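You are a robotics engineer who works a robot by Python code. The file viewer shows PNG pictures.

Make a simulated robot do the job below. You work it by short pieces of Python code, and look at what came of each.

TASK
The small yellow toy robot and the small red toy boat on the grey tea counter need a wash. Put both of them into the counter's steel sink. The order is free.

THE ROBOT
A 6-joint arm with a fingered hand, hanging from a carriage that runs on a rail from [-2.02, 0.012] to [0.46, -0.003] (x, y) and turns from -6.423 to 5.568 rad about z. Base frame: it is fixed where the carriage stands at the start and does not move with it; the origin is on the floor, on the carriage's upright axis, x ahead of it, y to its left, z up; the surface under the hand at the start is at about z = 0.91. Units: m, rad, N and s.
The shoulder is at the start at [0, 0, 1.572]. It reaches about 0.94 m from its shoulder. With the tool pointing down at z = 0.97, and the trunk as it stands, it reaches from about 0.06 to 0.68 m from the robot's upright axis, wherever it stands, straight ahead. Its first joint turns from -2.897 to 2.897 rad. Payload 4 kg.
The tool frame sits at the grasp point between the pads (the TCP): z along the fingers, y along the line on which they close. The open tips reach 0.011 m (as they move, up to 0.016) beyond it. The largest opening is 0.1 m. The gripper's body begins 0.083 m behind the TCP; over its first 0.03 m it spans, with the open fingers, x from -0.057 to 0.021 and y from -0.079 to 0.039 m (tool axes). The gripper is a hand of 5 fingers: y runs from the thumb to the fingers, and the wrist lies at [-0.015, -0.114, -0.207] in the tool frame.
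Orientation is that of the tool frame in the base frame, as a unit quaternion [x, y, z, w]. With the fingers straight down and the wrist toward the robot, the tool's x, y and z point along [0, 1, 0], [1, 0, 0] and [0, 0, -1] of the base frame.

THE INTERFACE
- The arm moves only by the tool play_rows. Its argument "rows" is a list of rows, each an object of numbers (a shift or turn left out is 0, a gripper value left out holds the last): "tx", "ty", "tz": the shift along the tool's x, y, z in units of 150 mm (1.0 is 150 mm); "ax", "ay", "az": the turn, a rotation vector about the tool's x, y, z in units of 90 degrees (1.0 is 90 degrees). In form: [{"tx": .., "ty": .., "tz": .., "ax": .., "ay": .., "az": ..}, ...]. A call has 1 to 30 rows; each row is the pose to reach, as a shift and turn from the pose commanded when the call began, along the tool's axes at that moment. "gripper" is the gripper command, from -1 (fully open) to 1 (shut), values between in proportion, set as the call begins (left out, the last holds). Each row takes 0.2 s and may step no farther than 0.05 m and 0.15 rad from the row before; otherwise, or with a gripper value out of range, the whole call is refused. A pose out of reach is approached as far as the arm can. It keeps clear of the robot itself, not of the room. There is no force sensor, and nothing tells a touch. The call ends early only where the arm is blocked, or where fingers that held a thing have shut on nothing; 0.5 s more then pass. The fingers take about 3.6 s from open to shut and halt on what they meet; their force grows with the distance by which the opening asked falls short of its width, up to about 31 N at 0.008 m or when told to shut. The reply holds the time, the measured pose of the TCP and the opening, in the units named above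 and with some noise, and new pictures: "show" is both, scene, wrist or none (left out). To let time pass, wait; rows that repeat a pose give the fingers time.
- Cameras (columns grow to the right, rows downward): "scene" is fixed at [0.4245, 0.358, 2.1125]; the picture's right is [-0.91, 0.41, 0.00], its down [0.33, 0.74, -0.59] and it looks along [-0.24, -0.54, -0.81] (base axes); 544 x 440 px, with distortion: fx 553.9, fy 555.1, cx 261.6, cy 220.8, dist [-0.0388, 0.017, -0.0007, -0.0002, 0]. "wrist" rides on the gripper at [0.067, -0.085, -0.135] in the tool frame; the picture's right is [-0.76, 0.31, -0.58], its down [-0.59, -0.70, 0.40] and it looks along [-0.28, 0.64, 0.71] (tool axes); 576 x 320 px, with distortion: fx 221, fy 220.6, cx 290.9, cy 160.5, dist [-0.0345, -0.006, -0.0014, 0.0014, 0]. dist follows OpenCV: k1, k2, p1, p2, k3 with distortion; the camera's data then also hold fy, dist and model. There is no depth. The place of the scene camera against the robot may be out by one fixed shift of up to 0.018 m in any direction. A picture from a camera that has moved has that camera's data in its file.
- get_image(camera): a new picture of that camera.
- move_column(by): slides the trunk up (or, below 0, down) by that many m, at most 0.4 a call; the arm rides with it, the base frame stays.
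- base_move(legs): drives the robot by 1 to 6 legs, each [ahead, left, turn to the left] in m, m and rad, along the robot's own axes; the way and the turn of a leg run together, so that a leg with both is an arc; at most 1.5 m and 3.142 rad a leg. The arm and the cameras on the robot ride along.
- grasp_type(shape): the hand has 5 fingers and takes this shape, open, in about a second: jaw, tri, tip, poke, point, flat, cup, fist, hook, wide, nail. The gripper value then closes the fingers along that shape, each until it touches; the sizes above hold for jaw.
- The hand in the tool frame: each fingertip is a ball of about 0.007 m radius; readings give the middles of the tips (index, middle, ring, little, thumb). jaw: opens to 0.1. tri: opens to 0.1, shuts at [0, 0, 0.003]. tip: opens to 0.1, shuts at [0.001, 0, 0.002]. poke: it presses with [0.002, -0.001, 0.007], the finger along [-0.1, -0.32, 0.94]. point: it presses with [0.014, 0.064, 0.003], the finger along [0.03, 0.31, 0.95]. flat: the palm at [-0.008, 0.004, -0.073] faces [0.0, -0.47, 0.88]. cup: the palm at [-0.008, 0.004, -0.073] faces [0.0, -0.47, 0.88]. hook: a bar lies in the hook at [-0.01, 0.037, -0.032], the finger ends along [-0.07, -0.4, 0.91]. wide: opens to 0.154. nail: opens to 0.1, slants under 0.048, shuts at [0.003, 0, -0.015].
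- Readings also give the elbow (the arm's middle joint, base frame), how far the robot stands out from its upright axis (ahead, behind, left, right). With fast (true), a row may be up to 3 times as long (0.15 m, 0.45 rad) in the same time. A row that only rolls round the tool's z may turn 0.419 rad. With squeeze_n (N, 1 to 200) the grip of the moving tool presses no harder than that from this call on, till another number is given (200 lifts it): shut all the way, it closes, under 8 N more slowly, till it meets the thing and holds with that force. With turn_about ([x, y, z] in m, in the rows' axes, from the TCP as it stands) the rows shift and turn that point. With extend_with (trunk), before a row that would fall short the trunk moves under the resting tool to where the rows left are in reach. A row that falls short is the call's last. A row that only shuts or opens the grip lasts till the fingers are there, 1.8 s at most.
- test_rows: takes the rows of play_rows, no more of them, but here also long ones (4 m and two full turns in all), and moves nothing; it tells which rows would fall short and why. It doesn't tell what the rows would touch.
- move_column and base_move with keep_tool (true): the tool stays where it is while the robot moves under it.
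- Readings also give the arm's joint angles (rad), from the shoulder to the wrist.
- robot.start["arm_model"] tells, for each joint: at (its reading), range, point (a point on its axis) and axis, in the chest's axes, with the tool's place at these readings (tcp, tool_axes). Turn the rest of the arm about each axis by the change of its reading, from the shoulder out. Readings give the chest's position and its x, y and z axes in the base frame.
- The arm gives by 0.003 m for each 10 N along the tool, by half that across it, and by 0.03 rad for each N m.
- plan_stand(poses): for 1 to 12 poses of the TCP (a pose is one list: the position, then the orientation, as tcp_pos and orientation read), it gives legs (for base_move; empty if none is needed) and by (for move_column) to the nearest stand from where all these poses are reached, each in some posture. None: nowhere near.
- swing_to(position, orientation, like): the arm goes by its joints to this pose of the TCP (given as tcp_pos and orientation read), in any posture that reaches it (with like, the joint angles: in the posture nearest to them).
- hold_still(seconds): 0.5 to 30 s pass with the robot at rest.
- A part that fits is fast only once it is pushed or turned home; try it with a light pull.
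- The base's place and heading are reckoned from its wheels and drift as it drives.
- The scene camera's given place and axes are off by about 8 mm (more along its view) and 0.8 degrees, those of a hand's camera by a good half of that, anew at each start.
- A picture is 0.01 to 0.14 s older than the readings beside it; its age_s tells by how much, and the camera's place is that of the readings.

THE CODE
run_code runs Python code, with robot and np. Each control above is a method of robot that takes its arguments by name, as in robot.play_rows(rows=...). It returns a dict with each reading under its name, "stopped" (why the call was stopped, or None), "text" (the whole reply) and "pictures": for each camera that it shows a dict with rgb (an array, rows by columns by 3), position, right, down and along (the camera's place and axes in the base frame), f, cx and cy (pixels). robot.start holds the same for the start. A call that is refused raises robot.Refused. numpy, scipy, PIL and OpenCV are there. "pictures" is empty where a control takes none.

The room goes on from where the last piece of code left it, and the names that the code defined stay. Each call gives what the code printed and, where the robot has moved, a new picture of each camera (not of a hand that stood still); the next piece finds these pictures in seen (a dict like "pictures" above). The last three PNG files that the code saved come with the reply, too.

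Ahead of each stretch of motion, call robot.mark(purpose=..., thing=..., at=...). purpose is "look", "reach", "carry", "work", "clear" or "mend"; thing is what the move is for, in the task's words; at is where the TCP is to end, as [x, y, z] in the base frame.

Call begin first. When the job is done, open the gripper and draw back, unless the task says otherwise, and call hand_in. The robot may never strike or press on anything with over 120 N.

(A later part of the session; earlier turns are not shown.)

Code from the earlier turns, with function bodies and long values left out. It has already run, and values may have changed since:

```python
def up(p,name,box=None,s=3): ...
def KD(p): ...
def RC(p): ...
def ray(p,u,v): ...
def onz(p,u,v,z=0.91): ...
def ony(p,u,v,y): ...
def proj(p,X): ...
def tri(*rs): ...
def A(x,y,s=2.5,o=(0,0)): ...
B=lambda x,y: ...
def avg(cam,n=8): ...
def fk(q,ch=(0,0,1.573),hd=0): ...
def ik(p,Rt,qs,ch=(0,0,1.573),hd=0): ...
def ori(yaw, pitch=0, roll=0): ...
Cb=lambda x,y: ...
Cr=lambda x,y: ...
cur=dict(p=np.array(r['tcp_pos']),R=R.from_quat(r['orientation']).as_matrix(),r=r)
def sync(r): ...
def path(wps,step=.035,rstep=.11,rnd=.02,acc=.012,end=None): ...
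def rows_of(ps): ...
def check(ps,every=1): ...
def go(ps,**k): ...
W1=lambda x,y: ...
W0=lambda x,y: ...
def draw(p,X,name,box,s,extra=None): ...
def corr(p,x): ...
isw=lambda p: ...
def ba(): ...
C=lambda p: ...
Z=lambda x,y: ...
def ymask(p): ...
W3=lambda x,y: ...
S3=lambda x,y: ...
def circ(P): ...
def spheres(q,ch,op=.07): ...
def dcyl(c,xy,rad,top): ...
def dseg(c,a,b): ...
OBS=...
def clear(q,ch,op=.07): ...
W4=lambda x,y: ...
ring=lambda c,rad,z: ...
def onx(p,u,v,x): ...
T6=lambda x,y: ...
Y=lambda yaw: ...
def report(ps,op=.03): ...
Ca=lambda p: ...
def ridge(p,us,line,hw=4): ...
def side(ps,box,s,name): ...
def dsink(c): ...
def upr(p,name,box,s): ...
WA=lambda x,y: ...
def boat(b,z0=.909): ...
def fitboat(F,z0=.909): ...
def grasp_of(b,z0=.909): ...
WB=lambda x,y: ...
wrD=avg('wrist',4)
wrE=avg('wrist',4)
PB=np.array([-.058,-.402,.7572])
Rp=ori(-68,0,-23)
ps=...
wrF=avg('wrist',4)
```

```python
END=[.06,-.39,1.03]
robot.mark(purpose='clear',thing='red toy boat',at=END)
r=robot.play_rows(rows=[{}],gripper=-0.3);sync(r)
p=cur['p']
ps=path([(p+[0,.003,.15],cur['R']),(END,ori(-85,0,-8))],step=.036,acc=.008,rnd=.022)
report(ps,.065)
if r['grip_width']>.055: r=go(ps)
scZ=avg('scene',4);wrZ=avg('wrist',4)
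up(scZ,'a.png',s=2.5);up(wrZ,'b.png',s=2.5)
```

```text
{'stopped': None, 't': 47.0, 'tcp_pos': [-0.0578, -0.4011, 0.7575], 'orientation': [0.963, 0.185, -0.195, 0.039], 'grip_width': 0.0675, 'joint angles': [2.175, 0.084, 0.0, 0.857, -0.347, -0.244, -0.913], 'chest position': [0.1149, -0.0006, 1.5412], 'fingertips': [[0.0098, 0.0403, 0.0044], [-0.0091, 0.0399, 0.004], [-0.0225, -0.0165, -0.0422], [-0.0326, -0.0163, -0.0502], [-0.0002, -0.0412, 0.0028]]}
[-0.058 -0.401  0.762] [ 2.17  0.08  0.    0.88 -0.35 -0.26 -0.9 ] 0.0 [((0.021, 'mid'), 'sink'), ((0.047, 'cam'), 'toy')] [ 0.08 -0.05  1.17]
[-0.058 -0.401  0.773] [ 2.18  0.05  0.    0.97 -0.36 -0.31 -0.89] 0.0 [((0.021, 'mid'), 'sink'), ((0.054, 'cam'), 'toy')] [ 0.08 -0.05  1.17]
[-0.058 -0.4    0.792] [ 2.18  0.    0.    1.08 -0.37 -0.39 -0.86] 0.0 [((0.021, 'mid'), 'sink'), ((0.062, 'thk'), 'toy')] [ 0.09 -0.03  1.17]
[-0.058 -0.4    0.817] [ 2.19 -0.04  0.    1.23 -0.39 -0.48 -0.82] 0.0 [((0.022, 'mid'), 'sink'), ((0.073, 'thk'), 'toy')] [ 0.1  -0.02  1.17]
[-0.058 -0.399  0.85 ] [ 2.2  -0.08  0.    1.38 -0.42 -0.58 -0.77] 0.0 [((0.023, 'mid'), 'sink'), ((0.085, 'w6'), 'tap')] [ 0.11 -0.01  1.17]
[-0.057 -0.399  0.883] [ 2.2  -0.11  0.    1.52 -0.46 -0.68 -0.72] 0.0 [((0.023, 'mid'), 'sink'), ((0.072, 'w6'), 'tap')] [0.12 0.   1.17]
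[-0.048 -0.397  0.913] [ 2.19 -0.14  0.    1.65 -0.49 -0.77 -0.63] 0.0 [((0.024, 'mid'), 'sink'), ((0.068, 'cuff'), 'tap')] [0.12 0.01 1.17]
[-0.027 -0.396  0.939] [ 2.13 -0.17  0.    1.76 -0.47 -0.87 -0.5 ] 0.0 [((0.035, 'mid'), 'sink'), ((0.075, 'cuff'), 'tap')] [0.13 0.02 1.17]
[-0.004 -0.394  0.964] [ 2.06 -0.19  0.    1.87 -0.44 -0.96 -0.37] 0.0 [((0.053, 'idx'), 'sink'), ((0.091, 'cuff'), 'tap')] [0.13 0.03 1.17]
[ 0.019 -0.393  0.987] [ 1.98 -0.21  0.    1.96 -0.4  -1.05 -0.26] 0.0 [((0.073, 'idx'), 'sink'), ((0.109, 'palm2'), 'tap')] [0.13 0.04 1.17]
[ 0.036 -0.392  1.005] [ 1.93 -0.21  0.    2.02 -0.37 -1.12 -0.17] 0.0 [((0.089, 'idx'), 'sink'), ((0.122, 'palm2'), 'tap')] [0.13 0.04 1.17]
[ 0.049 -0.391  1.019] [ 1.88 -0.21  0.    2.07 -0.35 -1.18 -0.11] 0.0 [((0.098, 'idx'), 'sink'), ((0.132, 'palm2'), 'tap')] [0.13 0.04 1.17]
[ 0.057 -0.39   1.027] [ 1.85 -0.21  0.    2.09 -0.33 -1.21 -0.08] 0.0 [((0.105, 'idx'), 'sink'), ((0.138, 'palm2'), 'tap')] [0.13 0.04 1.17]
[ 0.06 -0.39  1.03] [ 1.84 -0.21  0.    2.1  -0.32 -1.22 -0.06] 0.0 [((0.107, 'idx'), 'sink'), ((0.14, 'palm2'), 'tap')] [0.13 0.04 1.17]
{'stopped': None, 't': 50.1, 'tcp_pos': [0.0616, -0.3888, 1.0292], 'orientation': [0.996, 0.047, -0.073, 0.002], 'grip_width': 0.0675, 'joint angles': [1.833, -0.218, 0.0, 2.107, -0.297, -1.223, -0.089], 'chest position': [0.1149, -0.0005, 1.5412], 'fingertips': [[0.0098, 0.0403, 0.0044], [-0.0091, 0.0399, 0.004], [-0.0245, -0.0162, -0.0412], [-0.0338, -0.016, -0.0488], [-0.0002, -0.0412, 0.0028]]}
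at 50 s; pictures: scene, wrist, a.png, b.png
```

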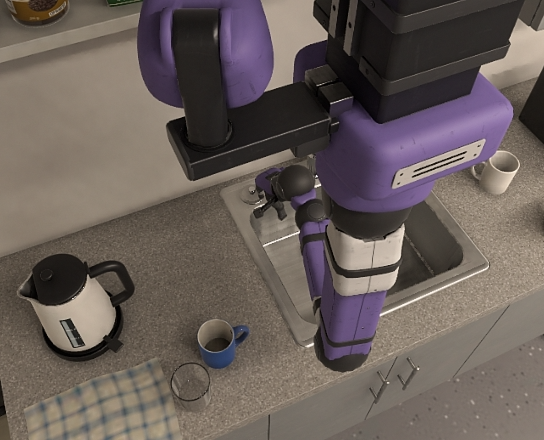

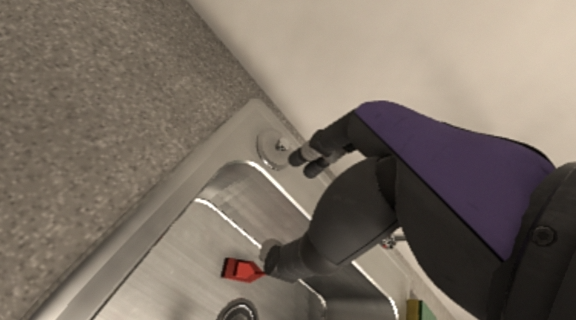

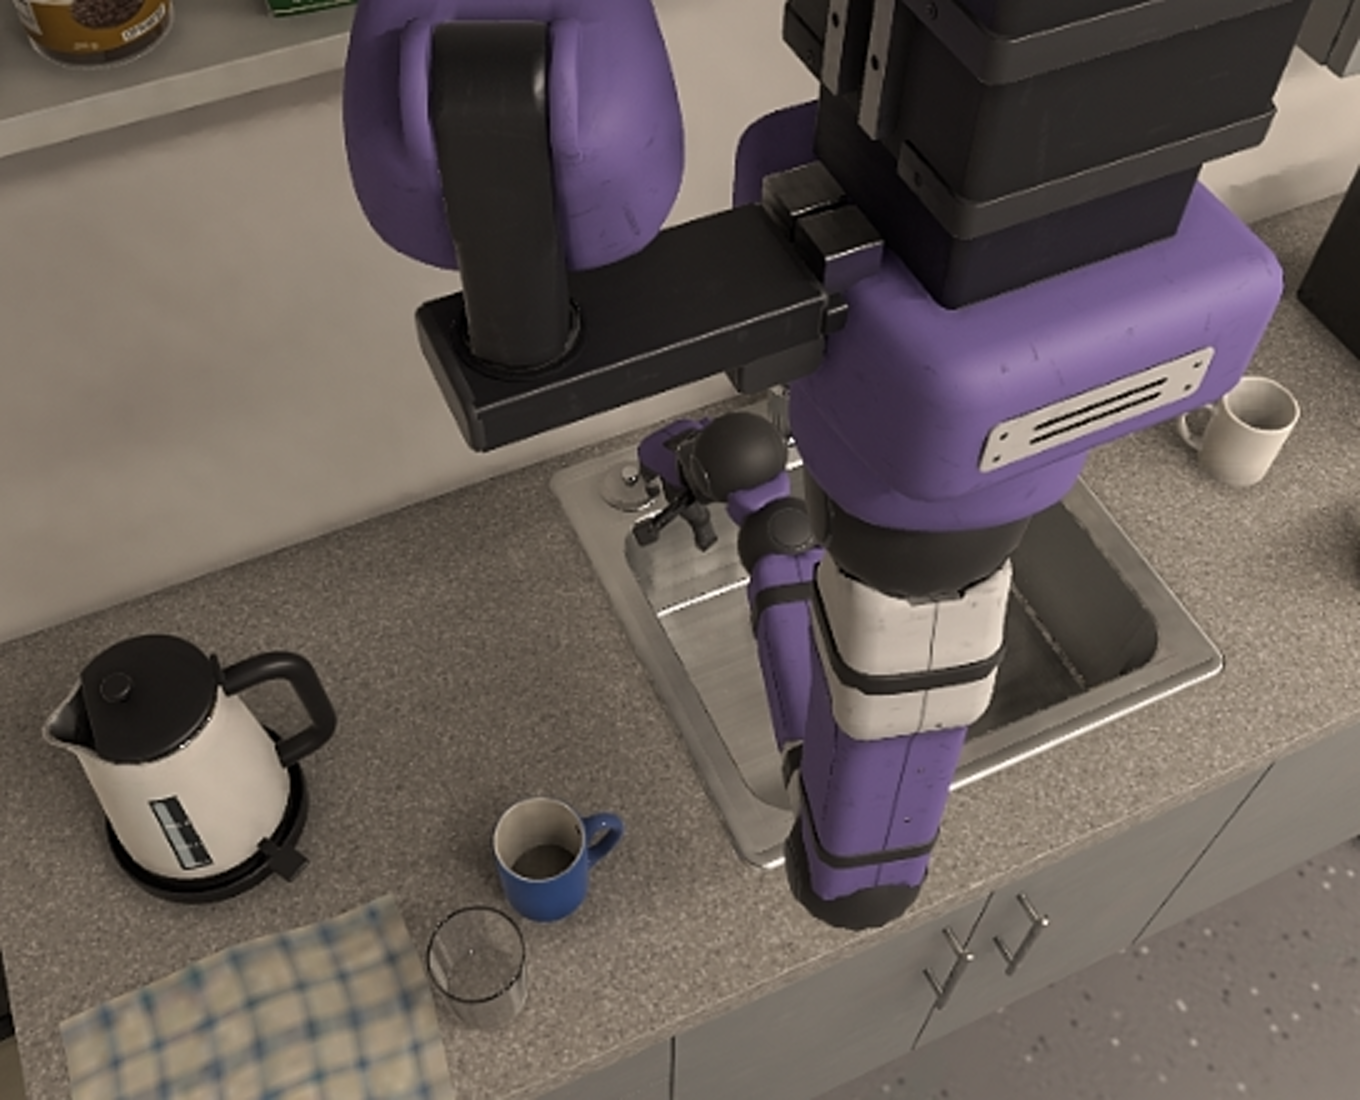

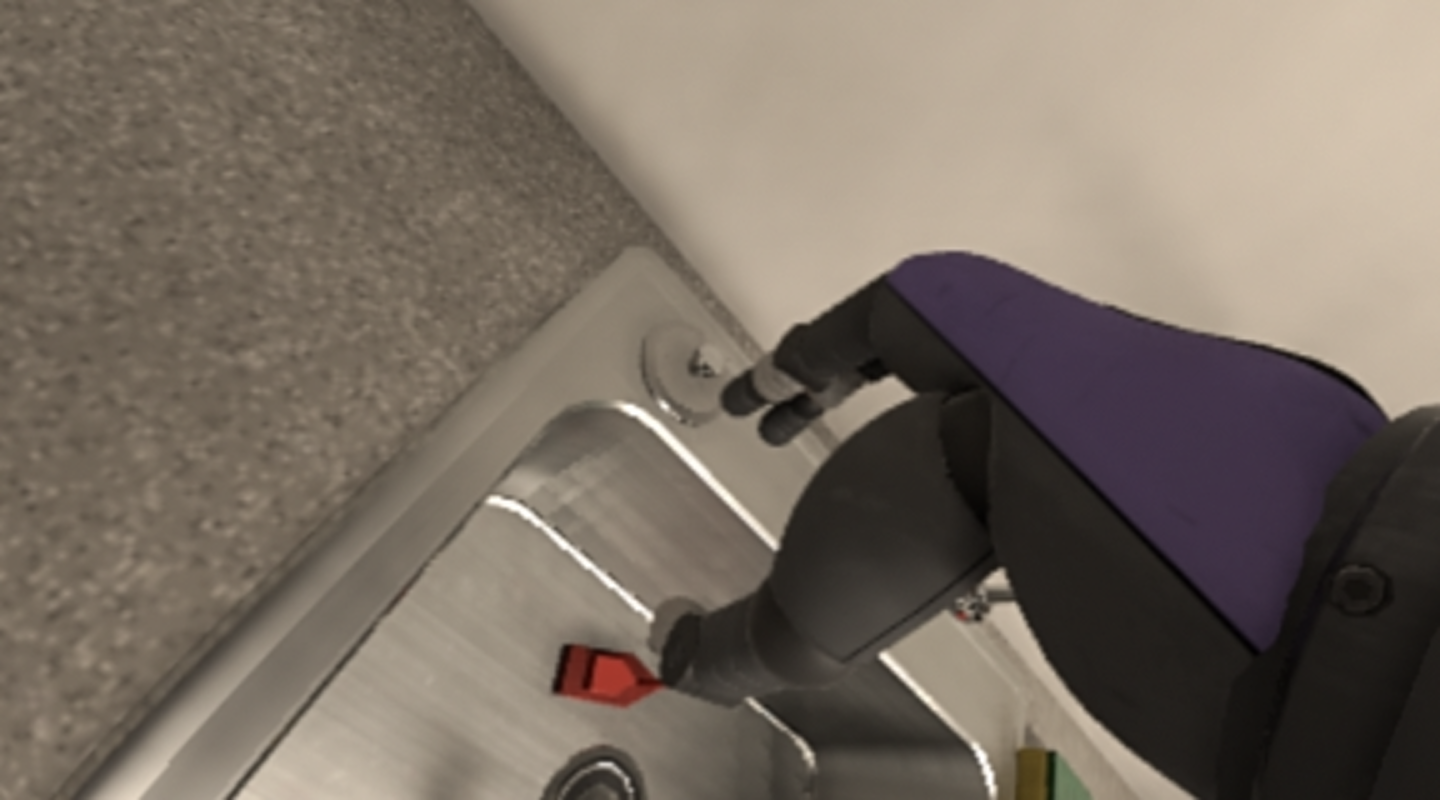

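Request:
hand_in()

```text
Handed in.
```

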